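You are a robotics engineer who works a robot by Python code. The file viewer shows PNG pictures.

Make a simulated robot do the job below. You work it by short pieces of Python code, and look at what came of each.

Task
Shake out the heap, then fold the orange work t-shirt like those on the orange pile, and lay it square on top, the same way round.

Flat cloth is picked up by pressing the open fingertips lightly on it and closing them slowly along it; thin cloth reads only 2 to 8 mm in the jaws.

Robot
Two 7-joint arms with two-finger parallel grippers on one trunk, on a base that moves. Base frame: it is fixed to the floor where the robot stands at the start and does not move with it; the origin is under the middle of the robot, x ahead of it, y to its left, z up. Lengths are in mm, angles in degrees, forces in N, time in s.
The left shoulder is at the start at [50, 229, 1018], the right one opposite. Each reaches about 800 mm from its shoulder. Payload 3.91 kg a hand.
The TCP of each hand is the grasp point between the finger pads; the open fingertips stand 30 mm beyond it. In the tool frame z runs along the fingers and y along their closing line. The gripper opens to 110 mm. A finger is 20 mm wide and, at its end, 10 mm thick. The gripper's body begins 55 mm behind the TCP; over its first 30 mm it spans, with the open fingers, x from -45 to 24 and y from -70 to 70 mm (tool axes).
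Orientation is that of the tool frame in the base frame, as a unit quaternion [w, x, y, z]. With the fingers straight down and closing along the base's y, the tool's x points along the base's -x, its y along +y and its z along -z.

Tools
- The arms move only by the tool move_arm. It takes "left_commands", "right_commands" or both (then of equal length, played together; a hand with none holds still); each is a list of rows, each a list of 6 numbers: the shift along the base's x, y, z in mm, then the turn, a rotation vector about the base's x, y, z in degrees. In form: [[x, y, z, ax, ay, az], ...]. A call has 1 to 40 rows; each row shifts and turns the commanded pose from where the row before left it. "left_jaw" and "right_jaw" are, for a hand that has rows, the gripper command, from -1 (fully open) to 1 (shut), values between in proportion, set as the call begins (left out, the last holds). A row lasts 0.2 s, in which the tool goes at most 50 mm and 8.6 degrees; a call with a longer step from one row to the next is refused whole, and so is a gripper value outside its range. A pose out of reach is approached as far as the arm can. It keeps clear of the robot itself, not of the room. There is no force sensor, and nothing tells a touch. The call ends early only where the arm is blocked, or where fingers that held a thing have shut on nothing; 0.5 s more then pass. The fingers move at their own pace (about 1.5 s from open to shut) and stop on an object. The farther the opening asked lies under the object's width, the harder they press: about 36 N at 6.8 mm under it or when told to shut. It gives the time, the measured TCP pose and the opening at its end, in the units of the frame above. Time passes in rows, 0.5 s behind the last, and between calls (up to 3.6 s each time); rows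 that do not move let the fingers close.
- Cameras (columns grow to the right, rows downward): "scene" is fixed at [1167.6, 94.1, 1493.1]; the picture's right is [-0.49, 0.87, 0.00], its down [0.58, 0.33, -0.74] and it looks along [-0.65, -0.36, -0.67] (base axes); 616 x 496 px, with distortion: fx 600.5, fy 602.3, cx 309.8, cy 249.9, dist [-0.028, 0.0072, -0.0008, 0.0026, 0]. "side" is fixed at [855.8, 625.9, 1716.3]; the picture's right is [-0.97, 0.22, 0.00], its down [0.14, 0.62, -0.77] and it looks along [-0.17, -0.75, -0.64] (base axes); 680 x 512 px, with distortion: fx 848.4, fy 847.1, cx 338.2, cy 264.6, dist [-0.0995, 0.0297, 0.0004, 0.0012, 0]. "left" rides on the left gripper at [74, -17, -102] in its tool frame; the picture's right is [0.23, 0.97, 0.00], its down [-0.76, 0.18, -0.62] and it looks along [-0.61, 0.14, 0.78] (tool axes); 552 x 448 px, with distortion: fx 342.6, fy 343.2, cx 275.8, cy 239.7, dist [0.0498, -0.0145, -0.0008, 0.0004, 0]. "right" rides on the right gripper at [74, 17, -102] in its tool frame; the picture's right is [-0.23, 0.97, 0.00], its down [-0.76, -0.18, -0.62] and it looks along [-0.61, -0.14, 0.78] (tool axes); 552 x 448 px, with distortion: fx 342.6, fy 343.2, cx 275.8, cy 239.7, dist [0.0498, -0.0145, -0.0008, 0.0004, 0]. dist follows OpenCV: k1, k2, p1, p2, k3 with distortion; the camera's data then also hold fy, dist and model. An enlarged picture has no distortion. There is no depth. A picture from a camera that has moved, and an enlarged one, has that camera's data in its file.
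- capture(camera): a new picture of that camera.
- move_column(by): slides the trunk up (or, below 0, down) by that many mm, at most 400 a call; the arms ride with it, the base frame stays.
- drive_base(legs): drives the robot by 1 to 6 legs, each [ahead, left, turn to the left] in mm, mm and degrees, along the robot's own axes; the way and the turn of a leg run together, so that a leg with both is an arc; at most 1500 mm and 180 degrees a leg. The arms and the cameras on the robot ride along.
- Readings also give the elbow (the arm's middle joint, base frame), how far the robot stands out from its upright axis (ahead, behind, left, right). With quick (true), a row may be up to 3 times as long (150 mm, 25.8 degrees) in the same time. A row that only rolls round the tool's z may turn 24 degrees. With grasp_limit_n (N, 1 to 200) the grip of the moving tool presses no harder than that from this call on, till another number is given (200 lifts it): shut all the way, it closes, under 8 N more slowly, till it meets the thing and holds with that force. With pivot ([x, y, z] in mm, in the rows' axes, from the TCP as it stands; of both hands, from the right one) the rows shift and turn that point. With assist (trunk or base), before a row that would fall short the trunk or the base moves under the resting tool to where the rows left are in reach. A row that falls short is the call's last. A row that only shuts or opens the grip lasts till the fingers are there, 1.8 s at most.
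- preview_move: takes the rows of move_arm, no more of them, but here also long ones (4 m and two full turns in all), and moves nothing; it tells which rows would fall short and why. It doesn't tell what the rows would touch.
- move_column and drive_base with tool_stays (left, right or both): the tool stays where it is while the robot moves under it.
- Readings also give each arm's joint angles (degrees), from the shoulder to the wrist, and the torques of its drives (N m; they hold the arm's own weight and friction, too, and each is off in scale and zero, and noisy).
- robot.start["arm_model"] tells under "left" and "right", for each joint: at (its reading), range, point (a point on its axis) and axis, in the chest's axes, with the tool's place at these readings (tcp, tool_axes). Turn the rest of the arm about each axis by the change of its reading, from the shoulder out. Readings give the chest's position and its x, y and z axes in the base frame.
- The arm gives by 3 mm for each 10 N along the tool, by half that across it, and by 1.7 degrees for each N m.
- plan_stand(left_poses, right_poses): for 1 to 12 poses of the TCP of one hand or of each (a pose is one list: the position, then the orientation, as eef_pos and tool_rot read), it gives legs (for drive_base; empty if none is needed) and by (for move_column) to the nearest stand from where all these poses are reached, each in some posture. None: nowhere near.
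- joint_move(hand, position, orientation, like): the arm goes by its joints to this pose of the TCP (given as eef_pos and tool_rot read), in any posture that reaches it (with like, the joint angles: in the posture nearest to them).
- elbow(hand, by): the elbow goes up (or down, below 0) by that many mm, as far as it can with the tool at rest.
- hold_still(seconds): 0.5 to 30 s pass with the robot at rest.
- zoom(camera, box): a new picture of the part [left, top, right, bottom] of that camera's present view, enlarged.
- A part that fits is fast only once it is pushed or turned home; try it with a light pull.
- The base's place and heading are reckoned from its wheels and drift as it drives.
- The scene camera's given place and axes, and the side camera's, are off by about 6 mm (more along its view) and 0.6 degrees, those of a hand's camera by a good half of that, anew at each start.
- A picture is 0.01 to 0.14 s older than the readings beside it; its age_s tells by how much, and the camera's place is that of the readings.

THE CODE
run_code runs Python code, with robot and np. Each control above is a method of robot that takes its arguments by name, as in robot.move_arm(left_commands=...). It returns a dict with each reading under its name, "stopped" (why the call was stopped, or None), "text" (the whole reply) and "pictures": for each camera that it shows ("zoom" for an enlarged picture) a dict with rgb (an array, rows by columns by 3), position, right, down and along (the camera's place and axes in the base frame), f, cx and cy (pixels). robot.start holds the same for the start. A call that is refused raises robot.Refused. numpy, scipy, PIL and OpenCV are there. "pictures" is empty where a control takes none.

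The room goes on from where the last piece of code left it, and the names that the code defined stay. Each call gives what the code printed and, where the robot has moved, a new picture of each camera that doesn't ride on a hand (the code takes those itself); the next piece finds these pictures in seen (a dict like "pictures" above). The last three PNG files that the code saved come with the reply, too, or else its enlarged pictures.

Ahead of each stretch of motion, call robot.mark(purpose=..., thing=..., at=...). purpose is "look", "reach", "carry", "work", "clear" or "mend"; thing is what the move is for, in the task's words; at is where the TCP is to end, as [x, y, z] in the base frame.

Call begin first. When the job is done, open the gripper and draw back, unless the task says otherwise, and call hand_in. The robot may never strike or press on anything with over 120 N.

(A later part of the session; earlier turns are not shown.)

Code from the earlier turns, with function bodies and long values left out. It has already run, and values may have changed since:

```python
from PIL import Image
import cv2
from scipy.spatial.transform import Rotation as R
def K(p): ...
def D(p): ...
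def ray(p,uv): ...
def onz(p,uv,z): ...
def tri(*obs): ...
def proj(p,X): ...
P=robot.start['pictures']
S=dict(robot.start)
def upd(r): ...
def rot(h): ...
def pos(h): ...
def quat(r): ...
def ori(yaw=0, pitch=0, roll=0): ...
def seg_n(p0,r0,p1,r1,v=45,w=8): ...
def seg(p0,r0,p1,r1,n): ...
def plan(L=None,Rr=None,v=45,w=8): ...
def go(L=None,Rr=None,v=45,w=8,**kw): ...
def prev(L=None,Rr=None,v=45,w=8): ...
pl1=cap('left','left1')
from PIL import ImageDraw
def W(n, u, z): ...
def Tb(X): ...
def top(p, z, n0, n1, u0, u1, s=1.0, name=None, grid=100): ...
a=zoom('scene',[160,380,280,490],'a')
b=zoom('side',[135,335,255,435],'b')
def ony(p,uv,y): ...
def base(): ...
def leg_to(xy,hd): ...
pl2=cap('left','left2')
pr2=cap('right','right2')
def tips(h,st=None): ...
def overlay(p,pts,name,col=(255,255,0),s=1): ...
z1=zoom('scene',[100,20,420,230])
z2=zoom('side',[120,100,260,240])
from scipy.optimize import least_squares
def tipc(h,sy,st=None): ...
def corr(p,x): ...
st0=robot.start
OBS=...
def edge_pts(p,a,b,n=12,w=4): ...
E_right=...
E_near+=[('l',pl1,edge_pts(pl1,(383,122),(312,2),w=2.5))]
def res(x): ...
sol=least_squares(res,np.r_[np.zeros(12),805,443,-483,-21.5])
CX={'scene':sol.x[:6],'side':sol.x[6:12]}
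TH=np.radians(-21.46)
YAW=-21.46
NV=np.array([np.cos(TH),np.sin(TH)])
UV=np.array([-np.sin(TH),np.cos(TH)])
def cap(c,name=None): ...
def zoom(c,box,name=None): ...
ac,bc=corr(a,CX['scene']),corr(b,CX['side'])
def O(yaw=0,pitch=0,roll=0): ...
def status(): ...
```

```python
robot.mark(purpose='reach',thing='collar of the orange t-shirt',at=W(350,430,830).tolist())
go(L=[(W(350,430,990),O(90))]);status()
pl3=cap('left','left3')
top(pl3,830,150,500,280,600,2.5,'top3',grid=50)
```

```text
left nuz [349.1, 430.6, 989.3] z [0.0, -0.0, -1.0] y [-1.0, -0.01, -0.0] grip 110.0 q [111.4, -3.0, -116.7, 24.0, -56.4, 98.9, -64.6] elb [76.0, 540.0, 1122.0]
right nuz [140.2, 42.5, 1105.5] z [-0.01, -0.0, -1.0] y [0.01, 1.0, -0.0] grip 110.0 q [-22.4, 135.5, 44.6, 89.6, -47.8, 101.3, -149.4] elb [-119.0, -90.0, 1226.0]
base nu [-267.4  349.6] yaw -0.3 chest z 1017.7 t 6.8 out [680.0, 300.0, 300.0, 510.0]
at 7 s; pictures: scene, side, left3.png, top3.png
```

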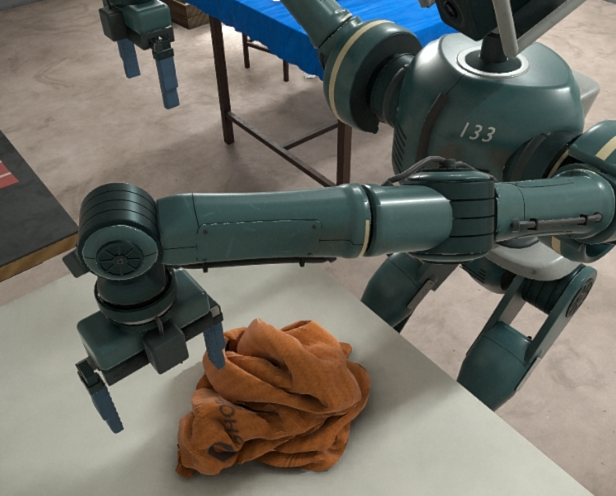

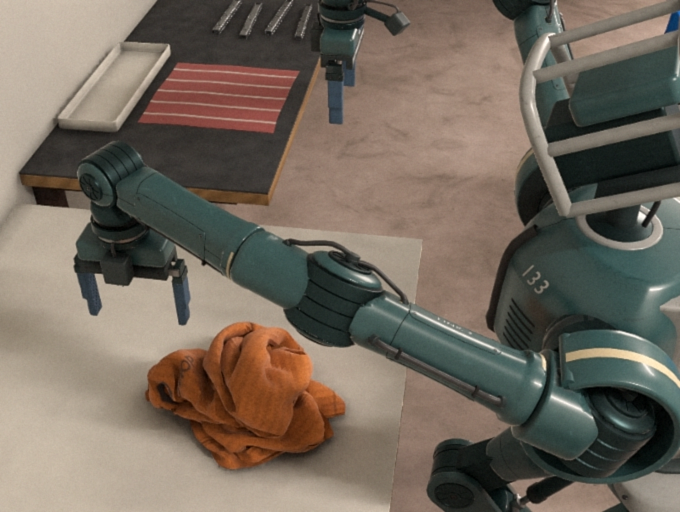

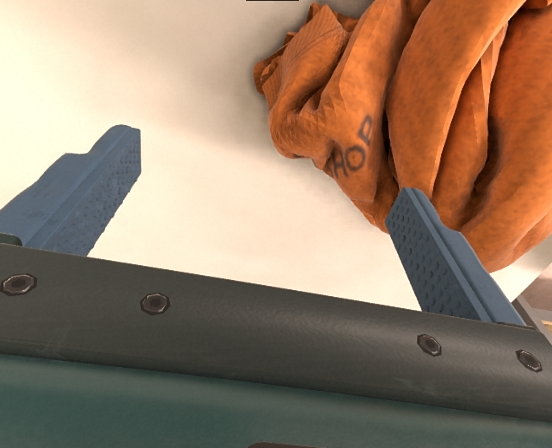

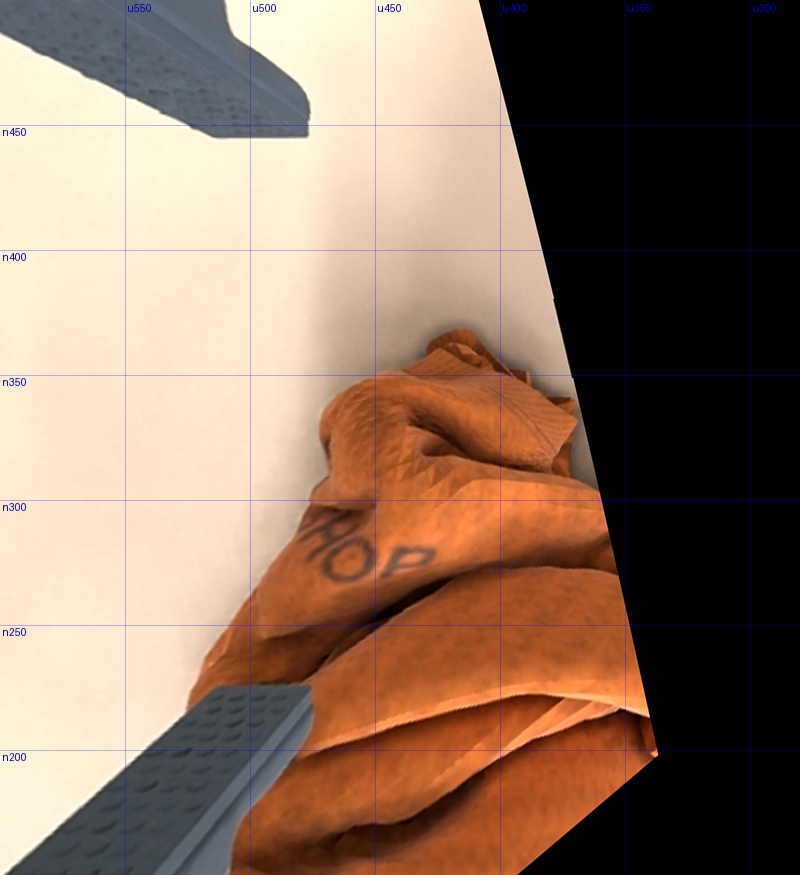

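```python
za=zoom('left',[235,0,395,130],'a')
zb=zoom('scene',[150,390,260,490],'b')
for uv in [(85,215),(200,90),(270,40)]: print(uv,[Tb(onz(za,uv,z)).round().tolist() for z in (805,830)])
```

```text
(85, 215) [[365.0, 417.0, 805.0], [365.0, 412.0, 830.0]]
(200, 90) [[347.0, 388.0, 805.0], [348.0, 385.0, 830.0]]
(270, 40) [[335.0, 377.0, 805.0], [338.0, 375.0, 830.0]]
at 7 s; pictures: a.png, b.png
```

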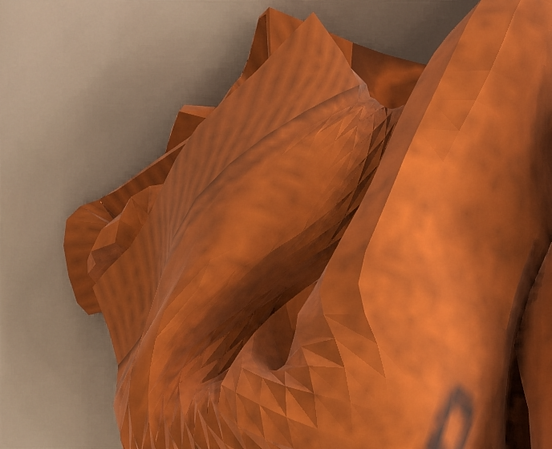

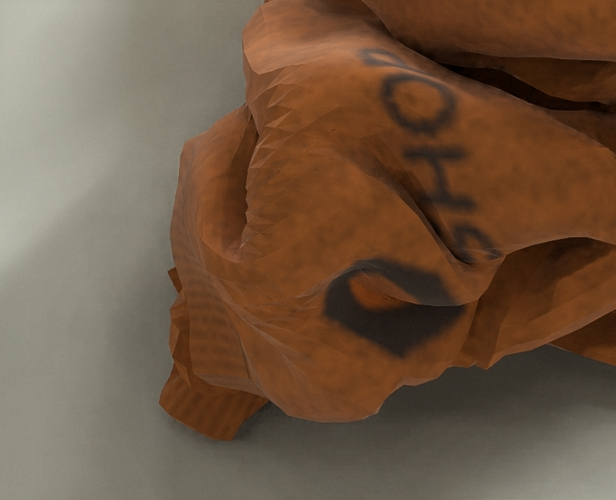

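```python
def jaw(w): return float(1-w/55.)
Z6=[[0.]*6]
robot.mark(purpose='reach',thing='collar of the orange t-shirt',at=W(345,405,829).tolist())
go(L=[(W(345,405,900),O(72)),(W(345,405,850),O(72)),(W(345,405,829),O(72))],v=[40,28,11],left_jaw=jaw(62));status()
print(S['left_joint torques'])
pl4=cap('left','a')
zb=zoom('scene',[120,360,280,496],'b')
```

```text
left nuz [345.4, 405.3, 843.6] z [-0.01, 0.01, -1.0] y [-0.95, 0.31, 0.01] grip 61.6 q [100.8, -0.2, -119.1, 38.2, -60.2, 82.2, -74.4] elb [91.0, 555.0, 1067.0]
right nuz [138.7, 42.2, 1105.5] z [-0.01, -0.0, -1.0] y [0.01, 1.0, -0.0] grip 110.0 q [-22.5, 135.4, 44.5, 89.8, -47.9, 101.1, -149.3] elb [-119.0, -90.0, 1226.0]
base nu [-264.8  345.9] yaw -0.5 chest z 1018.3 t 8.6 out [670.0, 300.0, 300.0, 510.0]
[3.61, -0.29, 1.11, 0.55, 0.16, -0.76, -0.19]
at 9 s; pictures: scene, side, a.png, b.png
```

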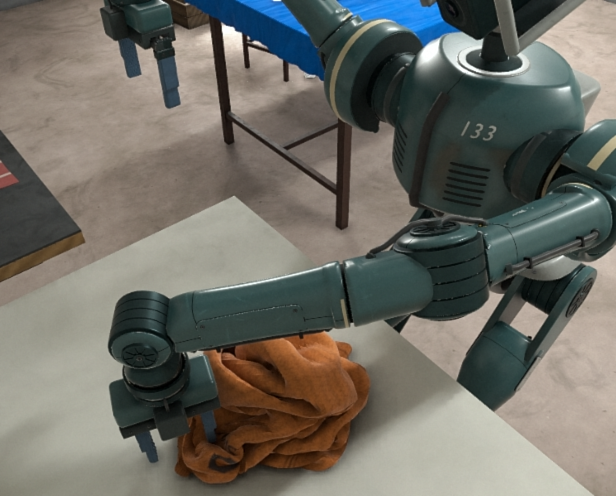

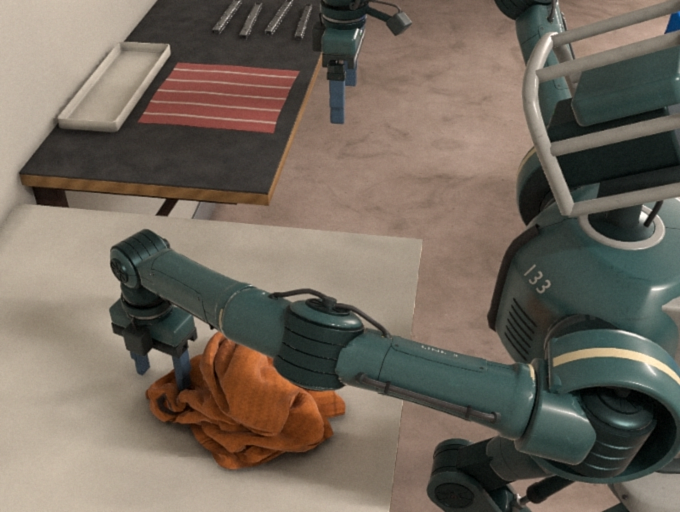

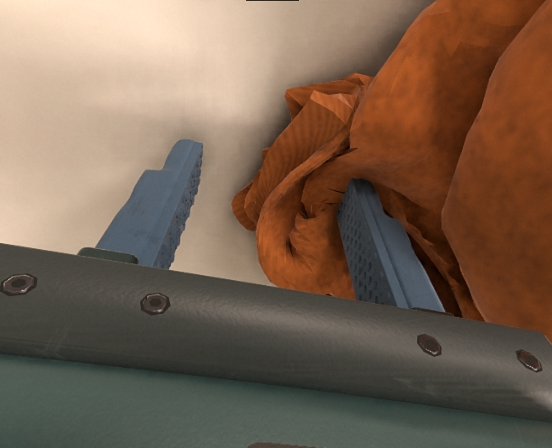

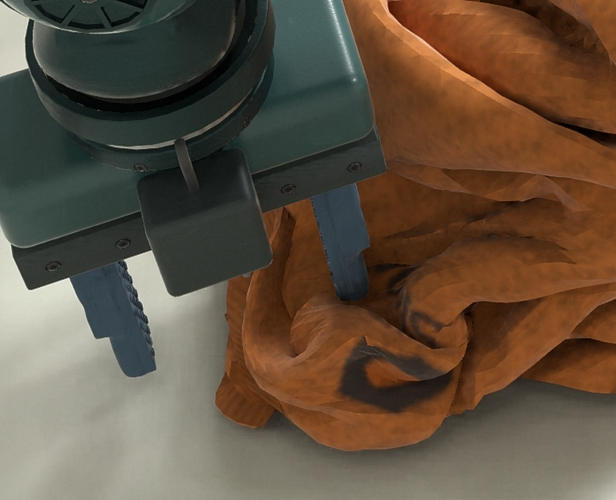

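```python
r=upd(robot.move_arm(left_commands=[[0,0,5,0,0,0]]+Z6*5,left_jaw=1.0));status();print(S['left_joint torques'])
pl4=cap('left','a')
zb=zoom('scene',[120,360,280,496],'b')
```

```text
left nuz [344.7, 405.2, 844.3] z [0.0, 0.01, -1.0] y [-0.95, 0.31, 0.0] grip 3.4 q [101.3, 0.5, -119.1, 40.0, -60.5, 81.3, -73.4] elb [91.0, 559.0, 1070.0]
right nuz [138.7, 42.3, 1106.0] z [-0.01, -0.0, -1.0] y [0.01, 1.0, -0.0] grip 110.0 q [-22.4, 135.5, 44.5, 89.7, -47.9, 101.2, -149.4] elb [-119.0, -90.0, 1226.0]
base nu [-264.9  345.9] yaw -0.5 chest z 1018.0 t 10.1 out [670.0, 300.0, 300.0, 510.0]
[9.23, 0.68, 2.23, -0.92, -0.12, -1.0, -0.09]
at 10 s; pictures: scene, side, a.png, b.png
```

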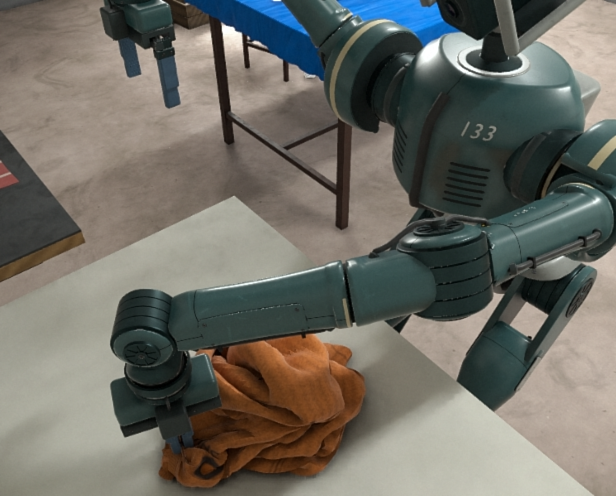

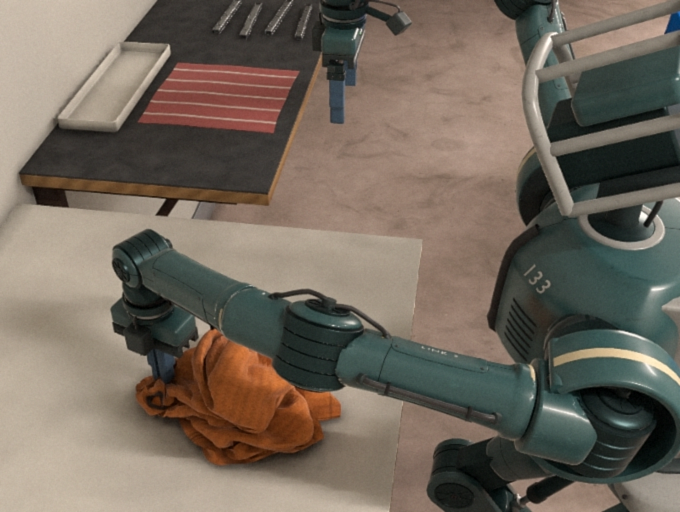

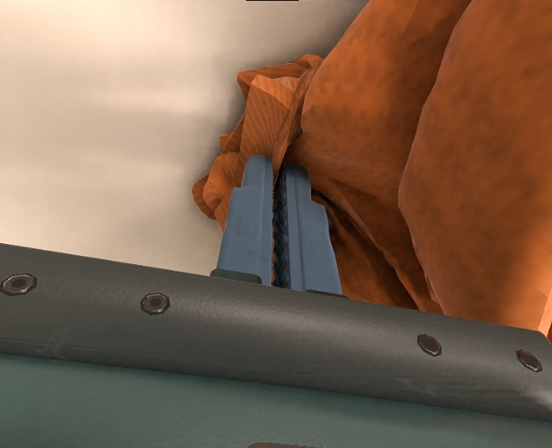

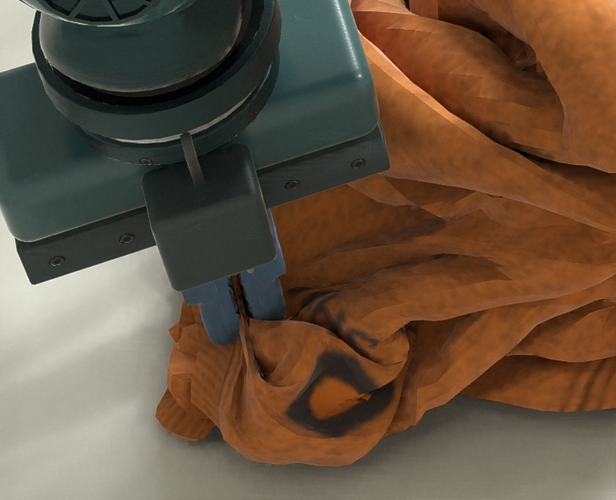

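```python
def OT(spin=0,tilt=0,dirn=0):
    ax=R.from_euler('z',YAW+dirn,degrees=True).apply([0,-1,0])
    return R.from_rotvec(ax*np.radians(tilt))*O(spin)
AM=robot.start['arm_model']
def fk(h,q,allp=False):
    m=AM[h];Rm=np.eye(3);t=np.zeros(3);pts=[];axs=[]
    for i in range(7):
        a_=np.array(m['axis'][i]);a_=a_/np.linalg.norm(a_);p_=np.array(m['point'][i])
        pts.append(Rm@p_+t);axs.append(Rm@a_)
        Ri=cv2.Rodrigues(a_*np.radians(q[i]-m['at'][i]))[0]
        t=Rm@(p_-Ri@p_)+t;Rm=Rm@Ri
    tcp=Rm@np.array(m['tcp'])+t;M=Rm@np.array(m['tool_axes']).T
    return (tcp,M,pts,axs) if allp else (tcp,M)
def ik(h,X,rr,q0,bs=None,cz=None,it=60):
    # bs=(n,u,yaw) of the base in the table frame
    if bs is None: b=base();c=np.array([b[0],b[1],0.]);hd=b[2]
    else: c=W(bs[0],bs[1],0);hd=YAW+bs[2]
    c[2]=cz if cz else S['chest position'][2]
    Mb=R.from_euler('z',hd,degrees=True).as_matrix();Xc=Mb.T@(np.array(X)-c);Mc=Mb.T@rr.as_matrix()
    rg=np.array(AM[h]['range']);q=np.array(q0,float)
    for k in range(it):
        t,M,pts,axs=fk(h,q,True)
        e=np.r_[Xc-t,200*cv2.Rodrigues(Mc@M.T)[0].ravel()]
        if np.linalg.norm(e)<.5: break
        J=np.array([np.r_[np.cross(a_,t-p_),200*a_] for p_,a_ in zip(pts,axs)]).T
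        w=np.ones(7)
        for _ in range(3):
            Jw=J*w;dq=w*(Jw.T@np.linalg.solve(Jw@Jw.T+100*np.eye(6),e))
            bad=((q<=rg[:,0]+3.01)&(dq<0))|((q>=rg[:,1]-3.01)&(dq>0))
            if not bad.any():break
            w[bad]=0
        dq=np.degrees(dq);dq*=min(1,10/max(1e-9,np.abs(dq).max()))
        q=np.clip(q+dq,rg[:,0]+3,rg[:,1]-3)
    return q,float(np.linalg.norm(e)),Tb(Mb@pts[3]+c)
print(ik('left',pos('left'),rot('left'),S['left_joint angles']))
Lp=[(W(340,405,960),OT(85)),(W(290,390,1130),OT(165,15)),(W(250,370,1300),OT(250,45))]
q=S['left_joint angles']
for X,rr in Lp:
    q,e,el=ik('left',X,rr,q);print(q.round(),round(e,1),el.round())
print(robot.preview_move(**plan(L=Lp))['text'])
```

```text
(array([ 102.1440868 ,    1.73256442, -119.18958628,   42.57872411,
        -60.62087035,   80.75451208,  -72.36081206]), 0.13217057112704103, array([  92.6962632 ,  563.40017988, 1073.74773114]))
[ 112.   -0. -117.   36.  -56.   93.  -63.] 0.1 [  79.  551. 1124.]
[ 136.    2. -122.   49.  -48.   91.   24.] 0.0 [  10.  566. 1234.]
[ 159.   -3. -132.   51.  -43.   77.  109.] 0.0 [ -91.  544. 1302.]
every row is in reach
at 10 s; pictures: scene, side
```

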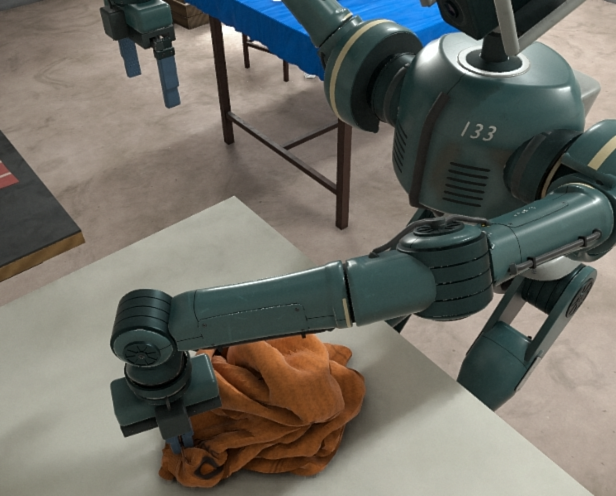

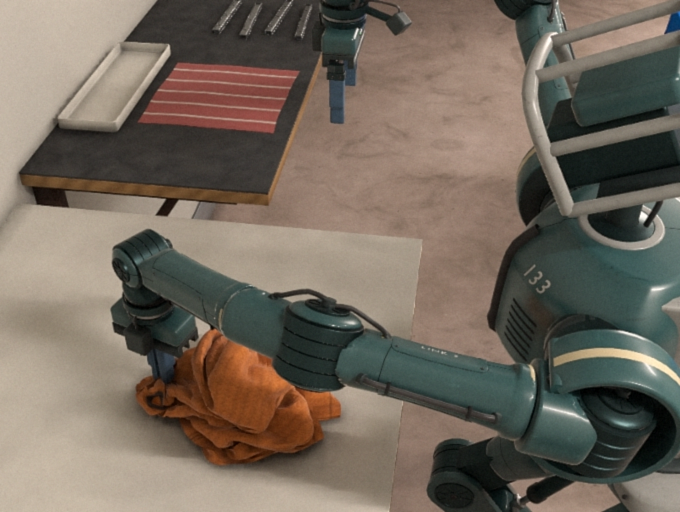

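```python
robot.mark(purpose='work',thing='shake out the heap: lift the t-shirt by its collar',at=W(250,370,1560).tolist())
go(L=Lp);status()
if S['left_grip_width']>1 and not S['stopped']:
    upd(robot.move_column(by=260));status()
```

```text
left nuz [250.8, 370.1, 1292.2] z [0.71, 0.0, -0.71] y [0.66, -0.35, 0.66] grip 2.9 q [153.4, 1.5, -118.0, 52.4, -58.7, 81.3, 113.9] elb [-68.0, 566.0, 1291.0]
right nuz [140.1, 42.4, 1105.4] z [-0.01, -0.0, -1.0] y [0.01, 1.0, -0.0] grip 110.0 q [-22.4, 135.5, 44.6, 89.6, -47.8, 101.3, -149.4] elb [-119.0, -90.0, 1226.0]
base nu [-264.9  345.9] yaw -0.5 chest z 1017.9 t 15.7 out [550.0, 300.0, 300.0, 510.0]
left nuz [251.3, 370.6, 1550.8] z [0.71, 0.0, -0.71] y [0.66, -0.35, 0.66] grip 2.9 q [153.4, 1.7, -118.0, 52.9, -58.9, 81.2, 114.2] elb [-68.0, 567.0, 1551.0]
right nuz [140.6, 42.4, 1364.3] z [-0.01, -0.0, -1.0] y [0.01, 1.0, -0.0] grip 110.0 q [-22.5, 135.5, 44.5, 89.7, -47.9, 101.1, -149.3] elb [-119.0, -90.0, 1486.0]
base nu [-264.9  345.9] yaw -0.5 chest z 1278.0 t 19.9 out [550.0, 300.0, 300.0, 510.0]
at 20 s; pictures: scene, side
```

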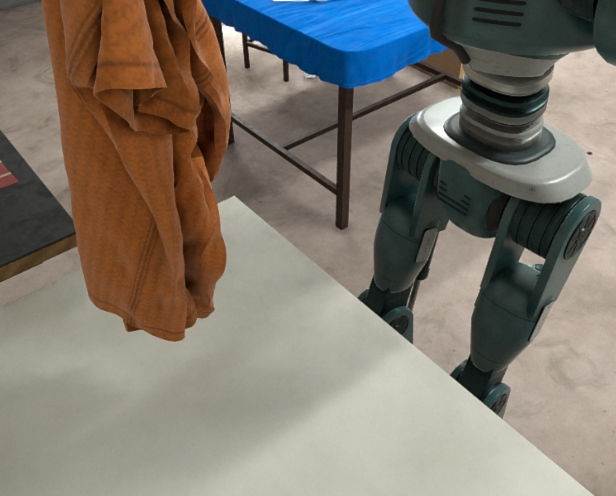

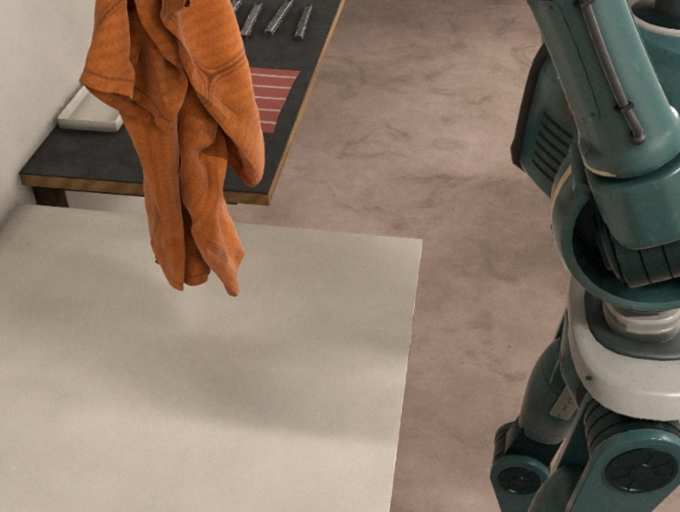

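```python
za=zoom('scene',[0,0,300,350],'a');zb=zoom('side',[40,0,340,310],'b');pl5=cap('left','c')
sc=cap('scene');sd=cap('side')
for ua,ub in [((183,340),(181,290)),((207,316),(236,296)),((133,130),(83,82)),((133,130),(133,97))]:
    x,e=tri((sc,ua),(sd,ub));print(Tb(x).round(),e)
```

```text
[305. 384. 967.] [1.0, 1.0]
[247. 328. 916.] [0.6, 0.6]
[ 341.  477. 1306.] [14.1, 14.1]
[ 317.  412. 1261.] [9.2, 9.2]
at 21 s; pictures: a.png, b.png, c.png
```

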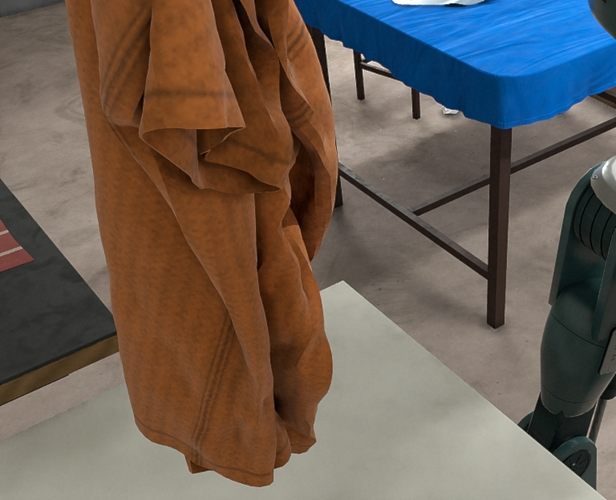

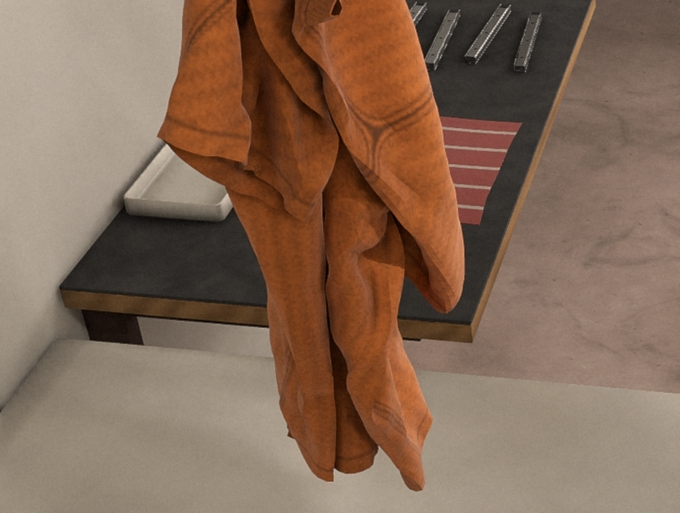

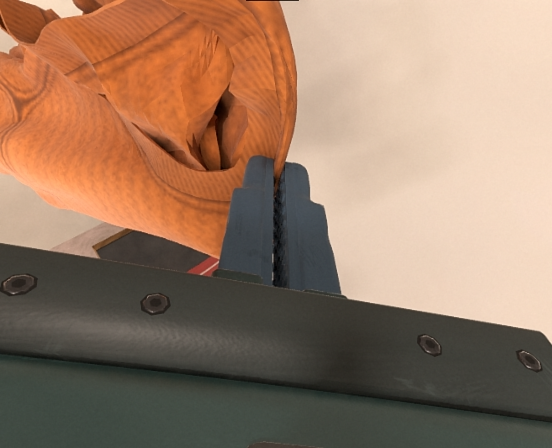

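```python
def tv(dn,du,dz,rv=(0,0,0)):
    v=dn*NV+du*UV; r_=rv[0]*NV+rv[1]*UV
    return [float(v[0]),float(v[1]),float(dz),float(r_[0]),float(r_[1]),float(rv[2])]
Z=[0.]*6
sh=[tv(0,0,45),Z,tv(0,0,-145),Z,tv(0,0,145),Z,tv(0,0,-145),Z,tv(0,0,145),Z,tv(0,-60,-100),tv(0,120,0),tv(0,-120,0),tv(0,120,0),tv(0,-60,55),Z,Z]
robot.mark(purpose='work',thing='shake out the t-shirt',at=pos('left').tolist())
upd(robot.move_arm(left_commands=sh,quick=True));status()
upd(robot.hold_still(seconds=1.0))
za=zoom('scene',[0,0,300,350],'a');zb=zoom('side',[40,0,340,310],'b');pl5=cap('left','c')
```

```text
left nuz [250.2, 368.8, 1551.7] z [0.71, 0.0, -0.71] y [0.66, -0.34, 0.66] grip 2.9 q [145.7, 4.1, -100.6, 52.6, -75.9, 89.2, 117.6] elb [-37.0, 578.0, 1533.0]
right nuz [140.3, 42.8, 1365.2] z [-0.01, -0.0, -1.0] y [0.01, 1.0, -0.0] grip 110.0 q [-22.5, 135.5, 44.5, 89.7, -47.9, 101.1, -149.3] elb [-119.0, -90.0, 1486.0]
base nu [-264.9  345.9] yaw -0.5 chest z 1278.4 t 28.6 out [550.0, 300.0, 300.0, 510.0]
at 32 s; pictures: scene, side, a.png, b.png, c.png
```

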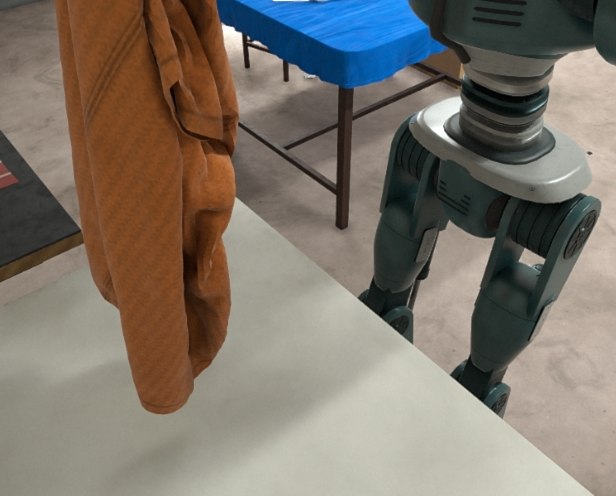

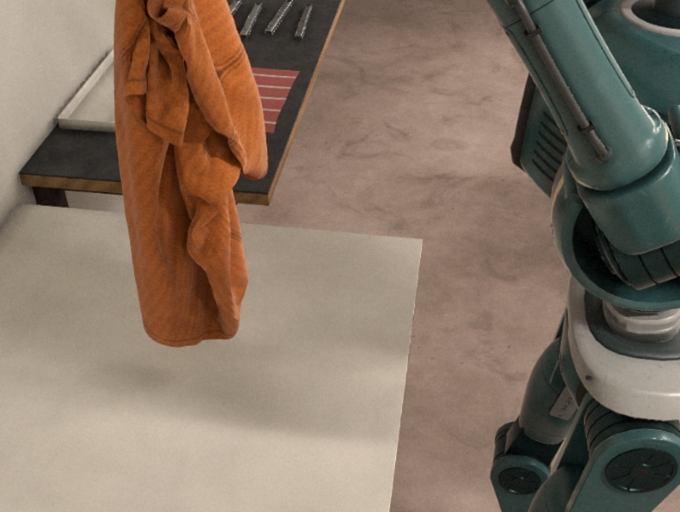

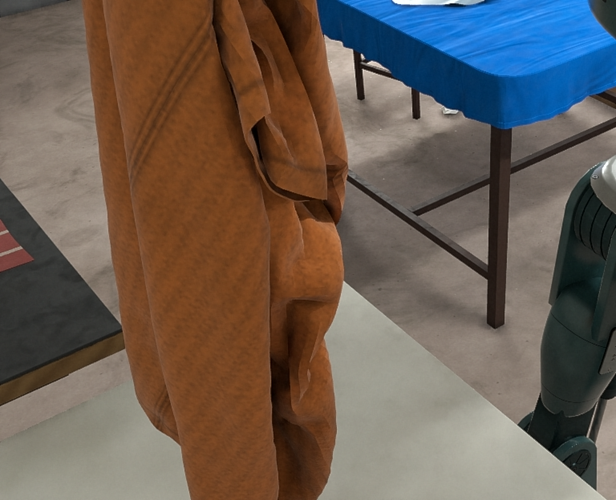

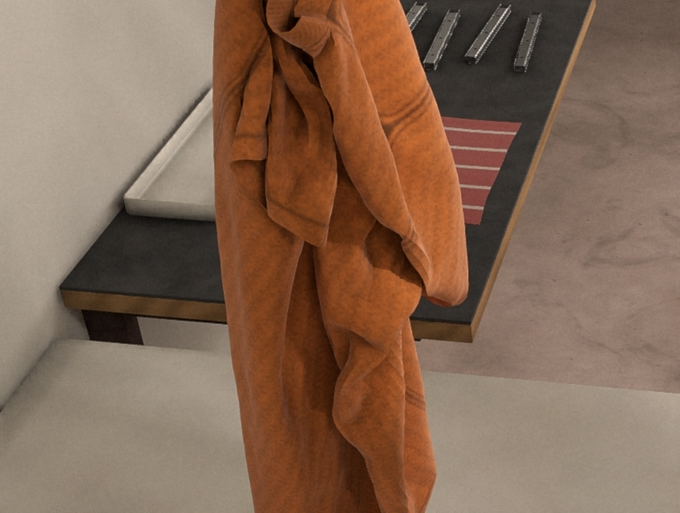

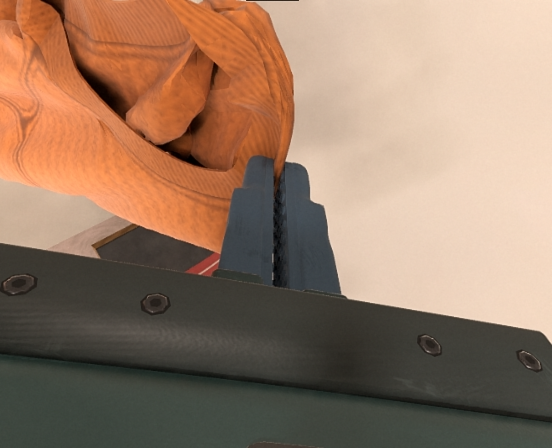

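```python
za=zoom('side',[130,0,300,190],'a');zb=zoom('left',[0,0,200,220],'b');zc=zoom('scene',[140,0,290,170],'c')
print(tri((P['scene'],(80,232)),(P['side'],(270,195))), Tb(tri((corr(P['scene'],CX['scene']),(80,232)),(corr(P['side'],CX['side']),(270,195)))[0]))
```

```text
(array([ 696.27584688, -610.01721657,  852.12155703]), [0.9, 0.9]) [282.87015704 -44.81788745 827.94253668]
at 32 s; pictures: a.png, b.png, c.png
```

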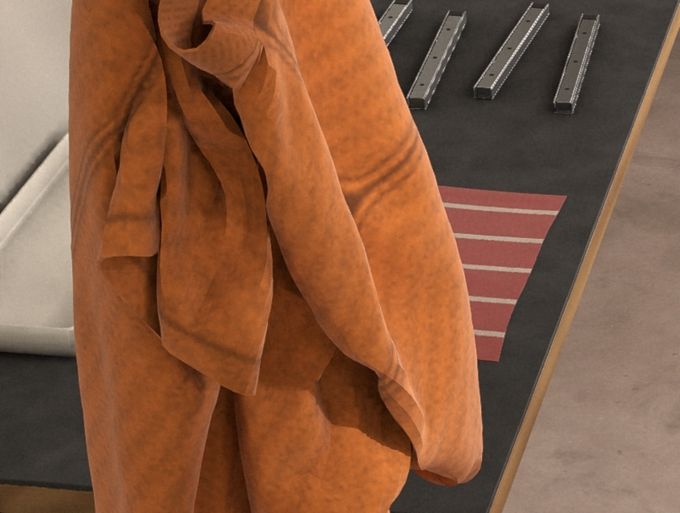

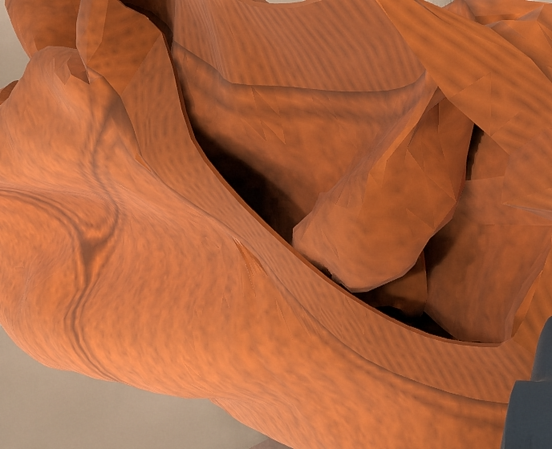

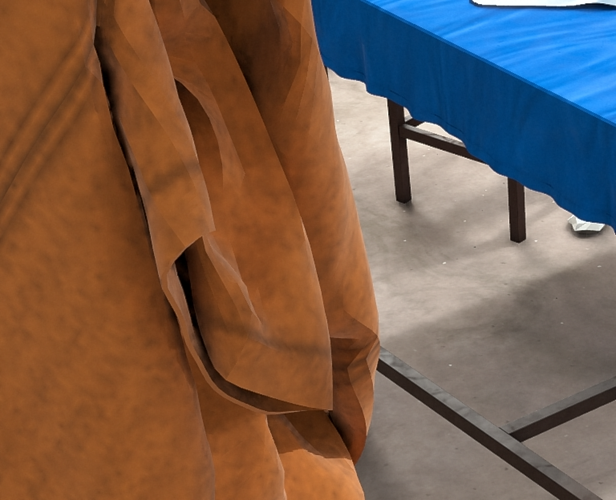

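```python
for nm,o1,o2 in [('T',(za,(348,207)),(zb,(90,240))),('horn',(za,(262,45)),(zb,(95,85))),('front seam',(za,(415,150)),(zb,(80,330))),
  ('left sleeve tip',(za,(256,394)),(zc,(332,409))),('left sleeve',(za,(158,256)),(zc,(212,232))),('right sleeve low',(za,(455,484)),(zc,(355,462)))]:
    x,e=tri(o1,o2);print(nm,Tb(x).round(),e)
print(Tb(zb['position']).round(),zb['right'].round(2),zb['down'].round(2))
sc=cap('scene');sd=cap('side');print('bottom',Tb(tri((sc,(160,413)),(sd,(165,346)))[0]).round())
```

```text
T [ 232.  370. 1282.] [1.7, 1.7]
horn [ 240.  425. 1375.] [0.6, 0.6]
front seam [ 210.  343. 1296.] [2.9, 2.9]
left sleeve tip [ 255.  440. 1232.] [0.4, 0.4]
left sleeve [ 284.  446. 1295.] [0.1, 0.1]
right sleeve low [ 197.  351. 1139.] [4.0, 4.0]
[ 185.  443. 1630.] [ 0.61 -0.37  0.7 ] [-0.76 -0.54  0.37]
bottom [350. 365. 838.]
at 32 s; pictures: none, as the robot has not moved
```

```python
def pv(L=None,Rr=None,v=45,w=8):
    t=robot.preview_move(**plan(L,Rr,v,w))['text'];print(t)
def chk(h,Ws,q=None,bs=None,cz=None):
    q=q if q is not None else S[h+'_joint angles']
    for X,rr in Ws:
        q,e,el=ik(h,X,rr,q,bs,cz);print(h,Tb(X).round(),q.round(),'err',round(e,1),'elb',el.round())
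    return q
Lp=[(W(285,370,1550),OT(250,50)),(W(320,370,1550),OT(250,55))]
Rp=[(W(160,180,1340),OT(-80,35)),(W(180,350,1310),OT(-160,70,8))]
chk('left',Lp);q=chk('right',Rp+[(W(285,370,1290),OT(-160,70,8)),(W(300,300,1550),OT(-200,55,20)),(W(400,50,1450),OT(-270,55,30))])
pv(Lp,Rp)
```

```text
left [ 285.  370. 1550.] [ 144.    4. -102.   52.  -80.   83.  117.] err 0.0 elb [ -25.  575. 1526.]
left [ 320.  370. 1550.] [ 141.    2. -104.   48.  -84.   77.  116.] err 0.0 elb [ -14.  566. 1517.]
right [ 160.  180. 1340.] [-16. 144.  48. 117. -67.  63. -36.] err 0.0 elb [-135.  -55. 1524.]
right [ 180.  350. 1310.] [ -63.  144.   87.  133. -136.   74.   82.] err 56.7 elb [  16.  -52. 1396.]
right [ 285.  370. 1290.] [ -63.  144.   76.  118. -142.   54.   79.] err 84.4 elb [  17.  -52. 1393.]
right [ 300.  300. 1550.] [-48. 144.  94.  82. -92.  65.  82.] err 101.9 elb [ -42.  -51. 1472.]
right [ 400.   50. 1450.] [-62. 143.  97.  47. -72.  69. 103.] err 0.1 elb [  11.  -56. 1401.]
right hand would fall short: row 20, 21, 22, 23 (row 20: joint 2 at its end (1 is at the shoulder); short by 8.0 mm and 4.0 degrees; another posture of the arm reaches the last pose; with assist the robot looks for a place from which the rows are in reach)
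at 32 s; pictures: scene, side
```

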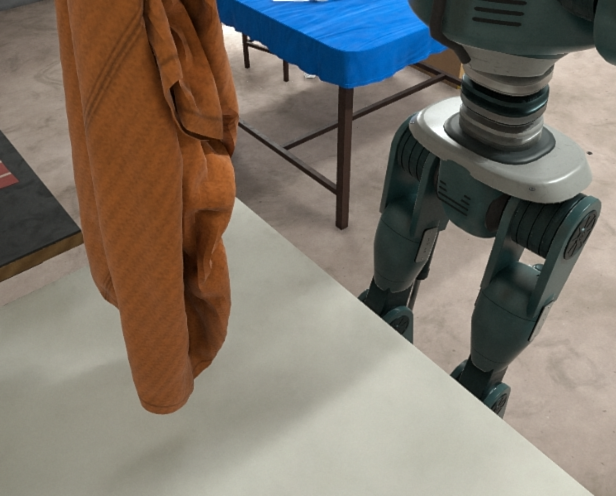

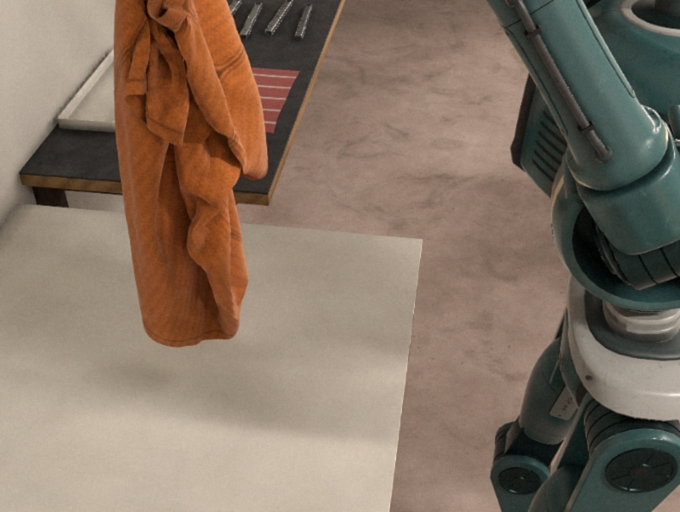

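```python
rng=np.random.default_rng(0)
def sols(h,X,rr,bs=None,cz=None,N=60):
    rg=np.array(AM[h]['range']);out=[]
    for _ in range(N):
        q,e,el=ik(h,X,rr,rng.uniform(rg[:,0],rg[:,1]),bs,cz,it=120)
        if e<1: out.append((float(np.min(np.minimum(q-rg[:,0],rg[:,1]-q))),q,el))
    return sorted(out,key=lambda t:-t[0])
for m,q,el in sols('right',W(180,340,1310),OT(-160,70,12))[:14]: print(round(m),q.round(),el.round())
print()
for m,q,el in sols('right',W(420,50,1450),OT(-270,55,30))[:10]: print(round(m),q.round(),el.round())
```

```text
17 [ 113.   24.  -89.  127. -137.   89.   86.] [  51.    6. 1391.]
17 [ 139.   19. -112.  127. -129.   70.  104.] [ -15.   29. 1497.]
17 [ 101.   23.  -79.  127. -143.   96.   78.] [  69.   11. 1339.]
17 [ 145.   16. -118.  127.   52.  -65.  -71.] [ -37.   44. 1521.]
17 [ 112.   24.  -89.  127. -138.   89.   86.] [  51.    6. 1389.]
11 [  86.   18.  -65.  127. -152.  104.   65.] [  82.   34. 1265.]
9 [  82.   16.  -62.  128.   25. -106. -119.] [  83.   43. 1244.]
4 [  76.   13.  -57.  127. -160.  108.   54.] [  82.   59. 1216.]
4 [  76.   13.  -57.  127. -160.  109.   54.] [  82.   60. 1214.]
3 [  76.   13.  -57.  127. -161.  109.   54.] [  82.   61. 1213.]
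3 [  76.   13.  -57.  127. -161.  109.   54.] [  82.   62. 1213.]
3 [ 167.    0. -135.  127. -127.   42.  129.] [-132.  127. 1577.]
3 [  75.   13.  -57.  127. -161.  109.   53.] [  81.   62. 1212.]
3 [ 44. -20. -33. 127. 160. 108.   4.] [  -4.  230. 1083.]

34 [ 107.   27.  -45.   36. -104.   81.   97.] [  50.  -12. 1372.]
34 [120.  31. -91.  36. 116. -68. -84.] [  22.  -29. 1414.]
34 [116.  31. -79.  36. -75.  71.  97.] [  29.  -28. 1402.]
34 [119.  31. -90.  36. 114. -68. -84.] [  23.  -29. 1412.]
34 [113.  30. -68.  36.  96. -74. -82.] [  35.  -25. 1392.]
34 [108.  28. -52.  36.  82. -79. -82.] [  45.  -17. 1378.]
34 [106.  26. -43.  36.  73. -81. -83.] [  51.  -10. 1371.]
34 [112.  30. -66.  36. -86.  75.  98.] [  37.  -24. 1390.]
34 [ 125.   30. -111.   36.  -46.   64.   93.] [  12.  -25. 1434.]
34 [ 122.   31. -100.   36.  -57.   66.   95.] [  17.  -28. 1422.]
at 32 s; pictures: none, as the robot has not moved
```

```python
def fkT(h,q):
    b=base();c=np.array([b[0],b[1],S['chest position'][2]]);Mb=R.from_euler('z',b[2],degrees=True).as_matrix()
    t,M,pts,axs=fk(h,q,True);return Tb(Mb@t+c),Tb(Mb@pts[3]+c),Tb(Mb@pts[5]+c)
Xm,Rm_=W(160,150,1345),OT(-120,45,8)
qm,e,el=ik('right',Xm,Rm_,[135,35,-115,120,-90,70,20]);print(qm.round(),e,el.round())
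q0=np.array(S['right_joint angles'])
for s in np.linspace(0,1,9): print([x.round().tolist() for x in fkT('right',q0+(qm-q0)*s)])
chk('right',[(W(180,340,1310),OT(-160,70,12)),(W(285,365,1290),OT(-160,70,12))],qm)
```

```text
[ 148.   56. -111.  125.  -87.   72.    9.] 0.34527715696389183 [-113. -132. 1434.]
[[142.0, 40.0, 1365.0], [-118.0, -92.0, 1486.0], [144.0, 41.0, 1555.0]]
[[108.0, -55.0, 1374.0], [-197.0, -131.0, 1465.0], [78.0, -58.0, 1562.0]]
[[81.0, -112.0, 1349.0], [-248.0, -162.0, 1413.0], [27.0, -129.0, 1530.0]]
[[84.0, -121.0, 1309.0], [-258.0, -183.0, 1351.0], [12.0, -158.0, 1480.0]]
[[113.0, -84.0, 1282.0], [-230.0, -193.0, 1303.0], [30.0, -141.0, 1443.0]]
[[147.0, -17.0, 1283.0], [-181.0, -192.0, 1286.0], [57.0, -85.0, 1436.0]]
[[166.0, 60.0, 1302.0], [-131.0, -181.0, 1309.0], [68.0, -6.0, 1451.0]]
[[167.0, 121.0, 1325.0], [-103.0, -160.0, 1363.0], [55.0, 72.0, 1471.0]]
[[160.0, 150.0, 1345.0], [-113.0, -132.0, 1434.0], [27.0, 131.0, 1479.0]]
right [ 180.  340. 1310.] [ 133.   21. -107.  127. -130.   75.  100.] err 0.1 elb [   3.   20. 1476.]
right [ 285.  365. 1290.] [ 124.   15. -112.  106. -137.   63.   93.] err 0.0 elb [  38.   49. 1442.]
at 32 s; pictures: none, as the robot has not moved
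```

```python
robot.mark(purpose='reach',thing='shoulder of the t-shirt',at=W(285,365,1290).tolist())
upd(robot.joint_move(hand='right',position=Xm.tolist(),orientation=quat(Rm_),like=qm.tolist()));status()
Lp=[(W(320,370,1550),OT(250,55))];Rp=[(W(180,340,1310),OT(-160,70,12))]
t=robot.preview_move(**plan(Lp,Rp,v=30))['text'];print(t)
if t.startswith('every'):
    go(Lp,Rp,v=30);status()
    pr=cap('right','a');pl=cap('left','b')
```

```text
left nuz [250.3, 368.8, 1551.3] z [0.71, 0.0, -0.71] y [0.66, -0.34, 0.66] grip 2.9 q [145.6, 4.1, -100.3, 52.5, -76.2, 89.3, 117.6] elb [-36.0, 577.0, 1532.0]
right nuz [160.7, 150.1, 1345.1] z [0.7, 0.1, -0.71] y [0.64, -0.53, 0.56] grip 110.0 q [143.5, 57.1, -106.3, 124.8, -88.9, 74.3, 8.6] elb [-107.0, -132.0, 1423.0]
base nu [-264.9  345.9] yaw -0.5 chest z 1277.8 t 38.2 out [550.0, 300.0, 300.0, 540.0]
every row is in reach
left nuz [320.7, 372.3, 1550.5] z [0.82, 0.0, -0.57] y [0.54, -0.34, 0.77] grip 2.9 q [140.6, 1.7, -103.6, 46.5, -84.0, 77.5, 114.9] elb [-14.0, 564.0, 1515.0]
right nuz [180.1, 339.3, 1309.7] z [0.92, 0.19, -0.34] y [0.25, -0.96, 0.13] grip 110.0 q [129.2, 22.9, -103.9, 127.5, -131.5, 77.1, 96.9] elb [11.0, 14.0, 1459.0]
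base nu [-264.9  345.9] yaw -0.5 chest z 1277.6 t 41.0 out [620.0, 300.0, 300.0, 400.0]
at 43 s; pictures: scene, side, a.png, b.png
```

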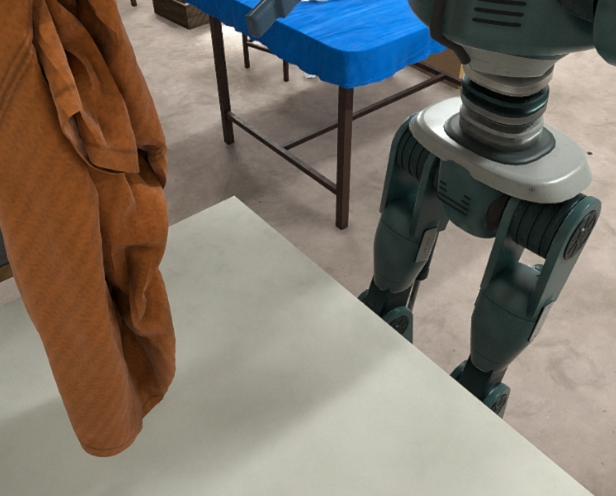

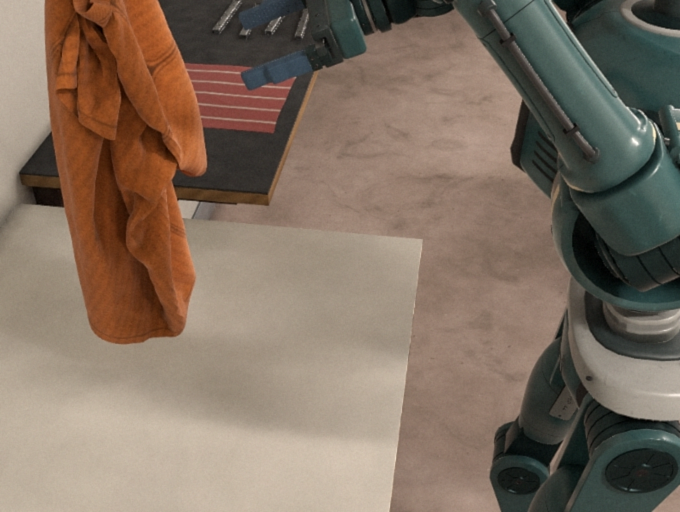

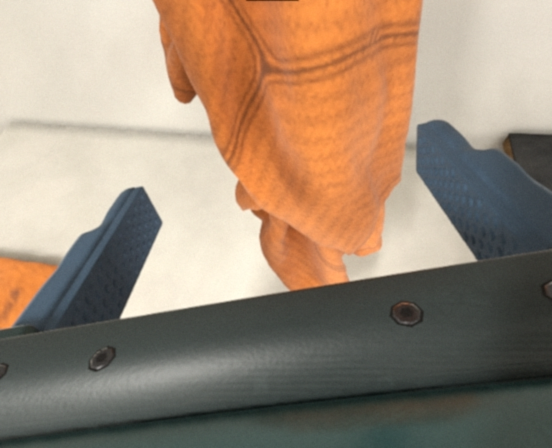

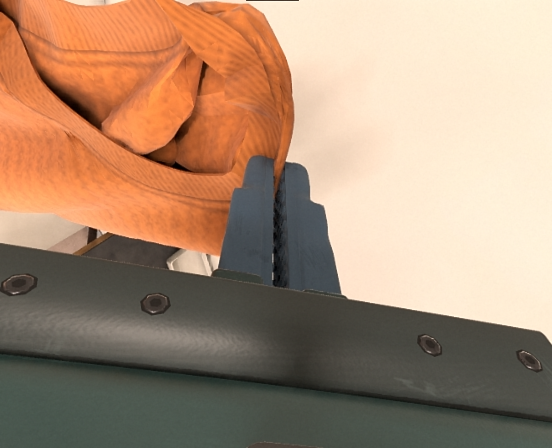

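```python
za=zoom('side',[90,0,240,190],'a');zb=zoom('right',[140,0,440,270],'b')
pr=cap('right')
o,d=ray(pr,(264,72))
pts=[o+d*s for s in range(180,300,20)]
print([Tb(x).round().tolist() for x in pts]);print(proj(za,pts).round())
overlay(za,pts,'a')
```

```text
[[259.0, 358.0, 1319.0], [275.0, 362.0, 1308.0], [291.0, 367.0, 1297.0], [307.0, 371.0, 1286.0], [324.0, 375.0, 1275.0], [340.0, 380.0, 1265.0]]
[[414. 108.]
 [375. 135.]
 [338. 161.]
 [300. 187.]
 [263. 212.]
 [227. 238.]]
at 43 s; pictures: b.png, a.png
```

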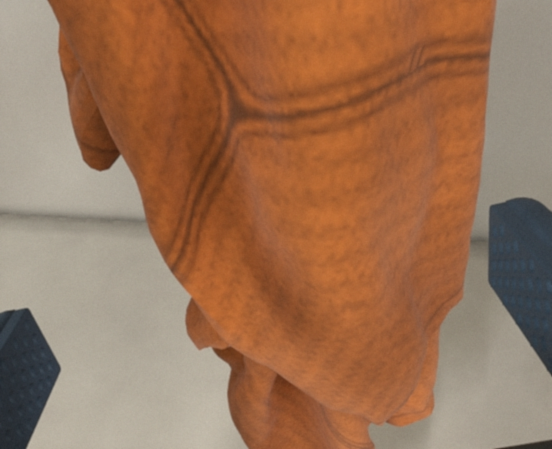

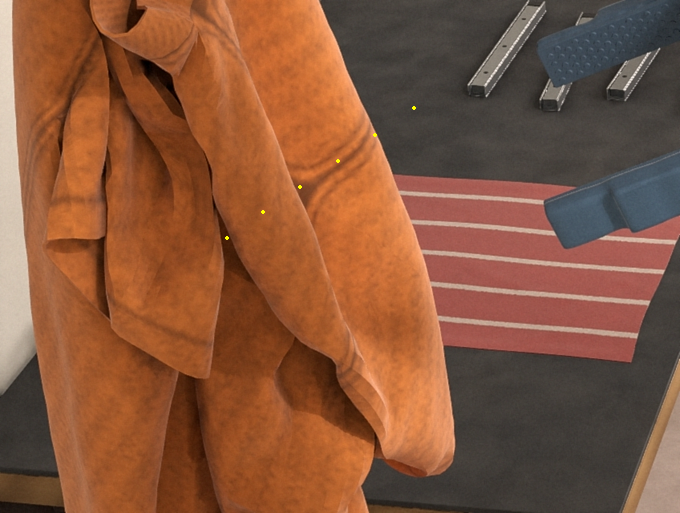

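```python
def curve_tri(pa,uva,pb,cb):
    cb=np.array(cb,float);best=None
    for i in range(len(cb)-1):
        for s in np.linspace(0,1,20):
            x,e=tri((pa,uva),(pb,cb[i]*(1-s)+cb[i+1]*s))
            if best is None or e[0]<best[1]: best=(x,e[0])
    return Tb(best[0]).round(),best[1]
ridge=[(225,25),(250,85),(280,170),(312,230),(338,315),(365,375),(388,430)]
for uv in [(45,0),(75,60),(120,160),(150,230),(180,280),(240,345),(310,400)]: print('back',uv,curve_tri(zb,uv,za,ridge))
print('front seam',Tb(tri((zb,(420,70)),(za,(365,135)))[0]).round(),tri((zb,(420,70)),(za,(365,135)))[1])
fr=[(320,0),(345,70),(372,130),(405,220),(435,290),(453,400),(452,460)]
for uv in [(440,0),(425,70),(420,200),(400,330)]: print('front',uv,curve_tri(zb,uv,za,fr))
```

```text
back (45, 0) (array([ 295.,  423., 1331.]), 0.0)
back (75, 60) (array([ 294.,  419., 1314.]), 0.0)
back (120, 160) (array([ 288.,  411., 1280.]), 0.1)
back (150, 230) (array([ 285.,  406., 1249.]), 0.3)
back (180, 280) (array([ 283.,  398., 1223.]), 0.3)
back (240, 345) (array([ 283.,  375., 1176.]), 0.1)
back (310, 400) (array([ 287.,  338., 1142.]), 10.3)
front seam [ 304.  309. 1293.] [12.2, 12.2]
front (440, 0) (array([ 310.,  304., 1325.]), 0.2)
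front (425, 70) (array([ 305.,  305., 1306.]), 0.0)
front (420, 200) (array([ 295.,  299., 1263.]), 0.3)
front (400, 330) (array([ 280.,  298., 1204.]), 0.2)
at 43 s; pictures: none, as the robot has not moved
```

```python
RT=R.from_euler('z',YAW,degrees=True)
def OA(z,y):
    z=np.array(z,float);z/=np.linalg.norm(z);y=np.array(y,float);y-=z*(y@z);y/=np.linalg.norm(y)
    return RT*R.from_matrix(np.c_[np.cross(y,z),y,z])
Rg=OA([0.96,0.12,-0.24],[0.16,-0.89,0.42])
Rp=[(W(255,359,1293),Rg),(W(313,367,1279),Rg)]
chk('right',Rp)
robot.mark(purpose='reach',thing='shoulder of the t-shirt',at=W(313,367,1279).tolist())
go(Rr=Rp,v=[20,15],right_jaw=jaw(56));status()
pr=cap('right','a');za=zoom('side',[40,0,240,220],'b')
```

```text
right [ 255.  359. 1293.] [ 126.   13. -113.  114. -142.   74.   87.] err 0.4 elb [  34.   60. 1452.]
right [ 313.  367. 1279.] [ 121.   11. -116.  101. -145.   66.   84.] err 0.1 elb [  50.   74. 1431.]
left nuz [320.8, 372.1, 1550.2] z [0.82, 0.0, -0.57] y [0.54, -0.34, 0.77] grip 2.9 q [140.6, 1.7, -103.6, 46.6, -84.0, 77.5, 115.0] elb [-14.0, 564.0, 1515.0]
right nuz [313.2, 367.2, 1278.7] z [0.96, 0.12, -0.24] y [0.21, -0.89, 0.41] grip 56.2 q [121.0, 11.2, -115.8, 101.3, -145.4, 66.2, 83.6] elb [49.0, 73.0, 1429.0]
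base nu [-264.9  345.9] yaw -0.5 chest z 1277.9 t 45.2 out [620.0, 300.0, 300.0, 330.0]
at 47 s; pictures: scene, side, a.png, b.png
```

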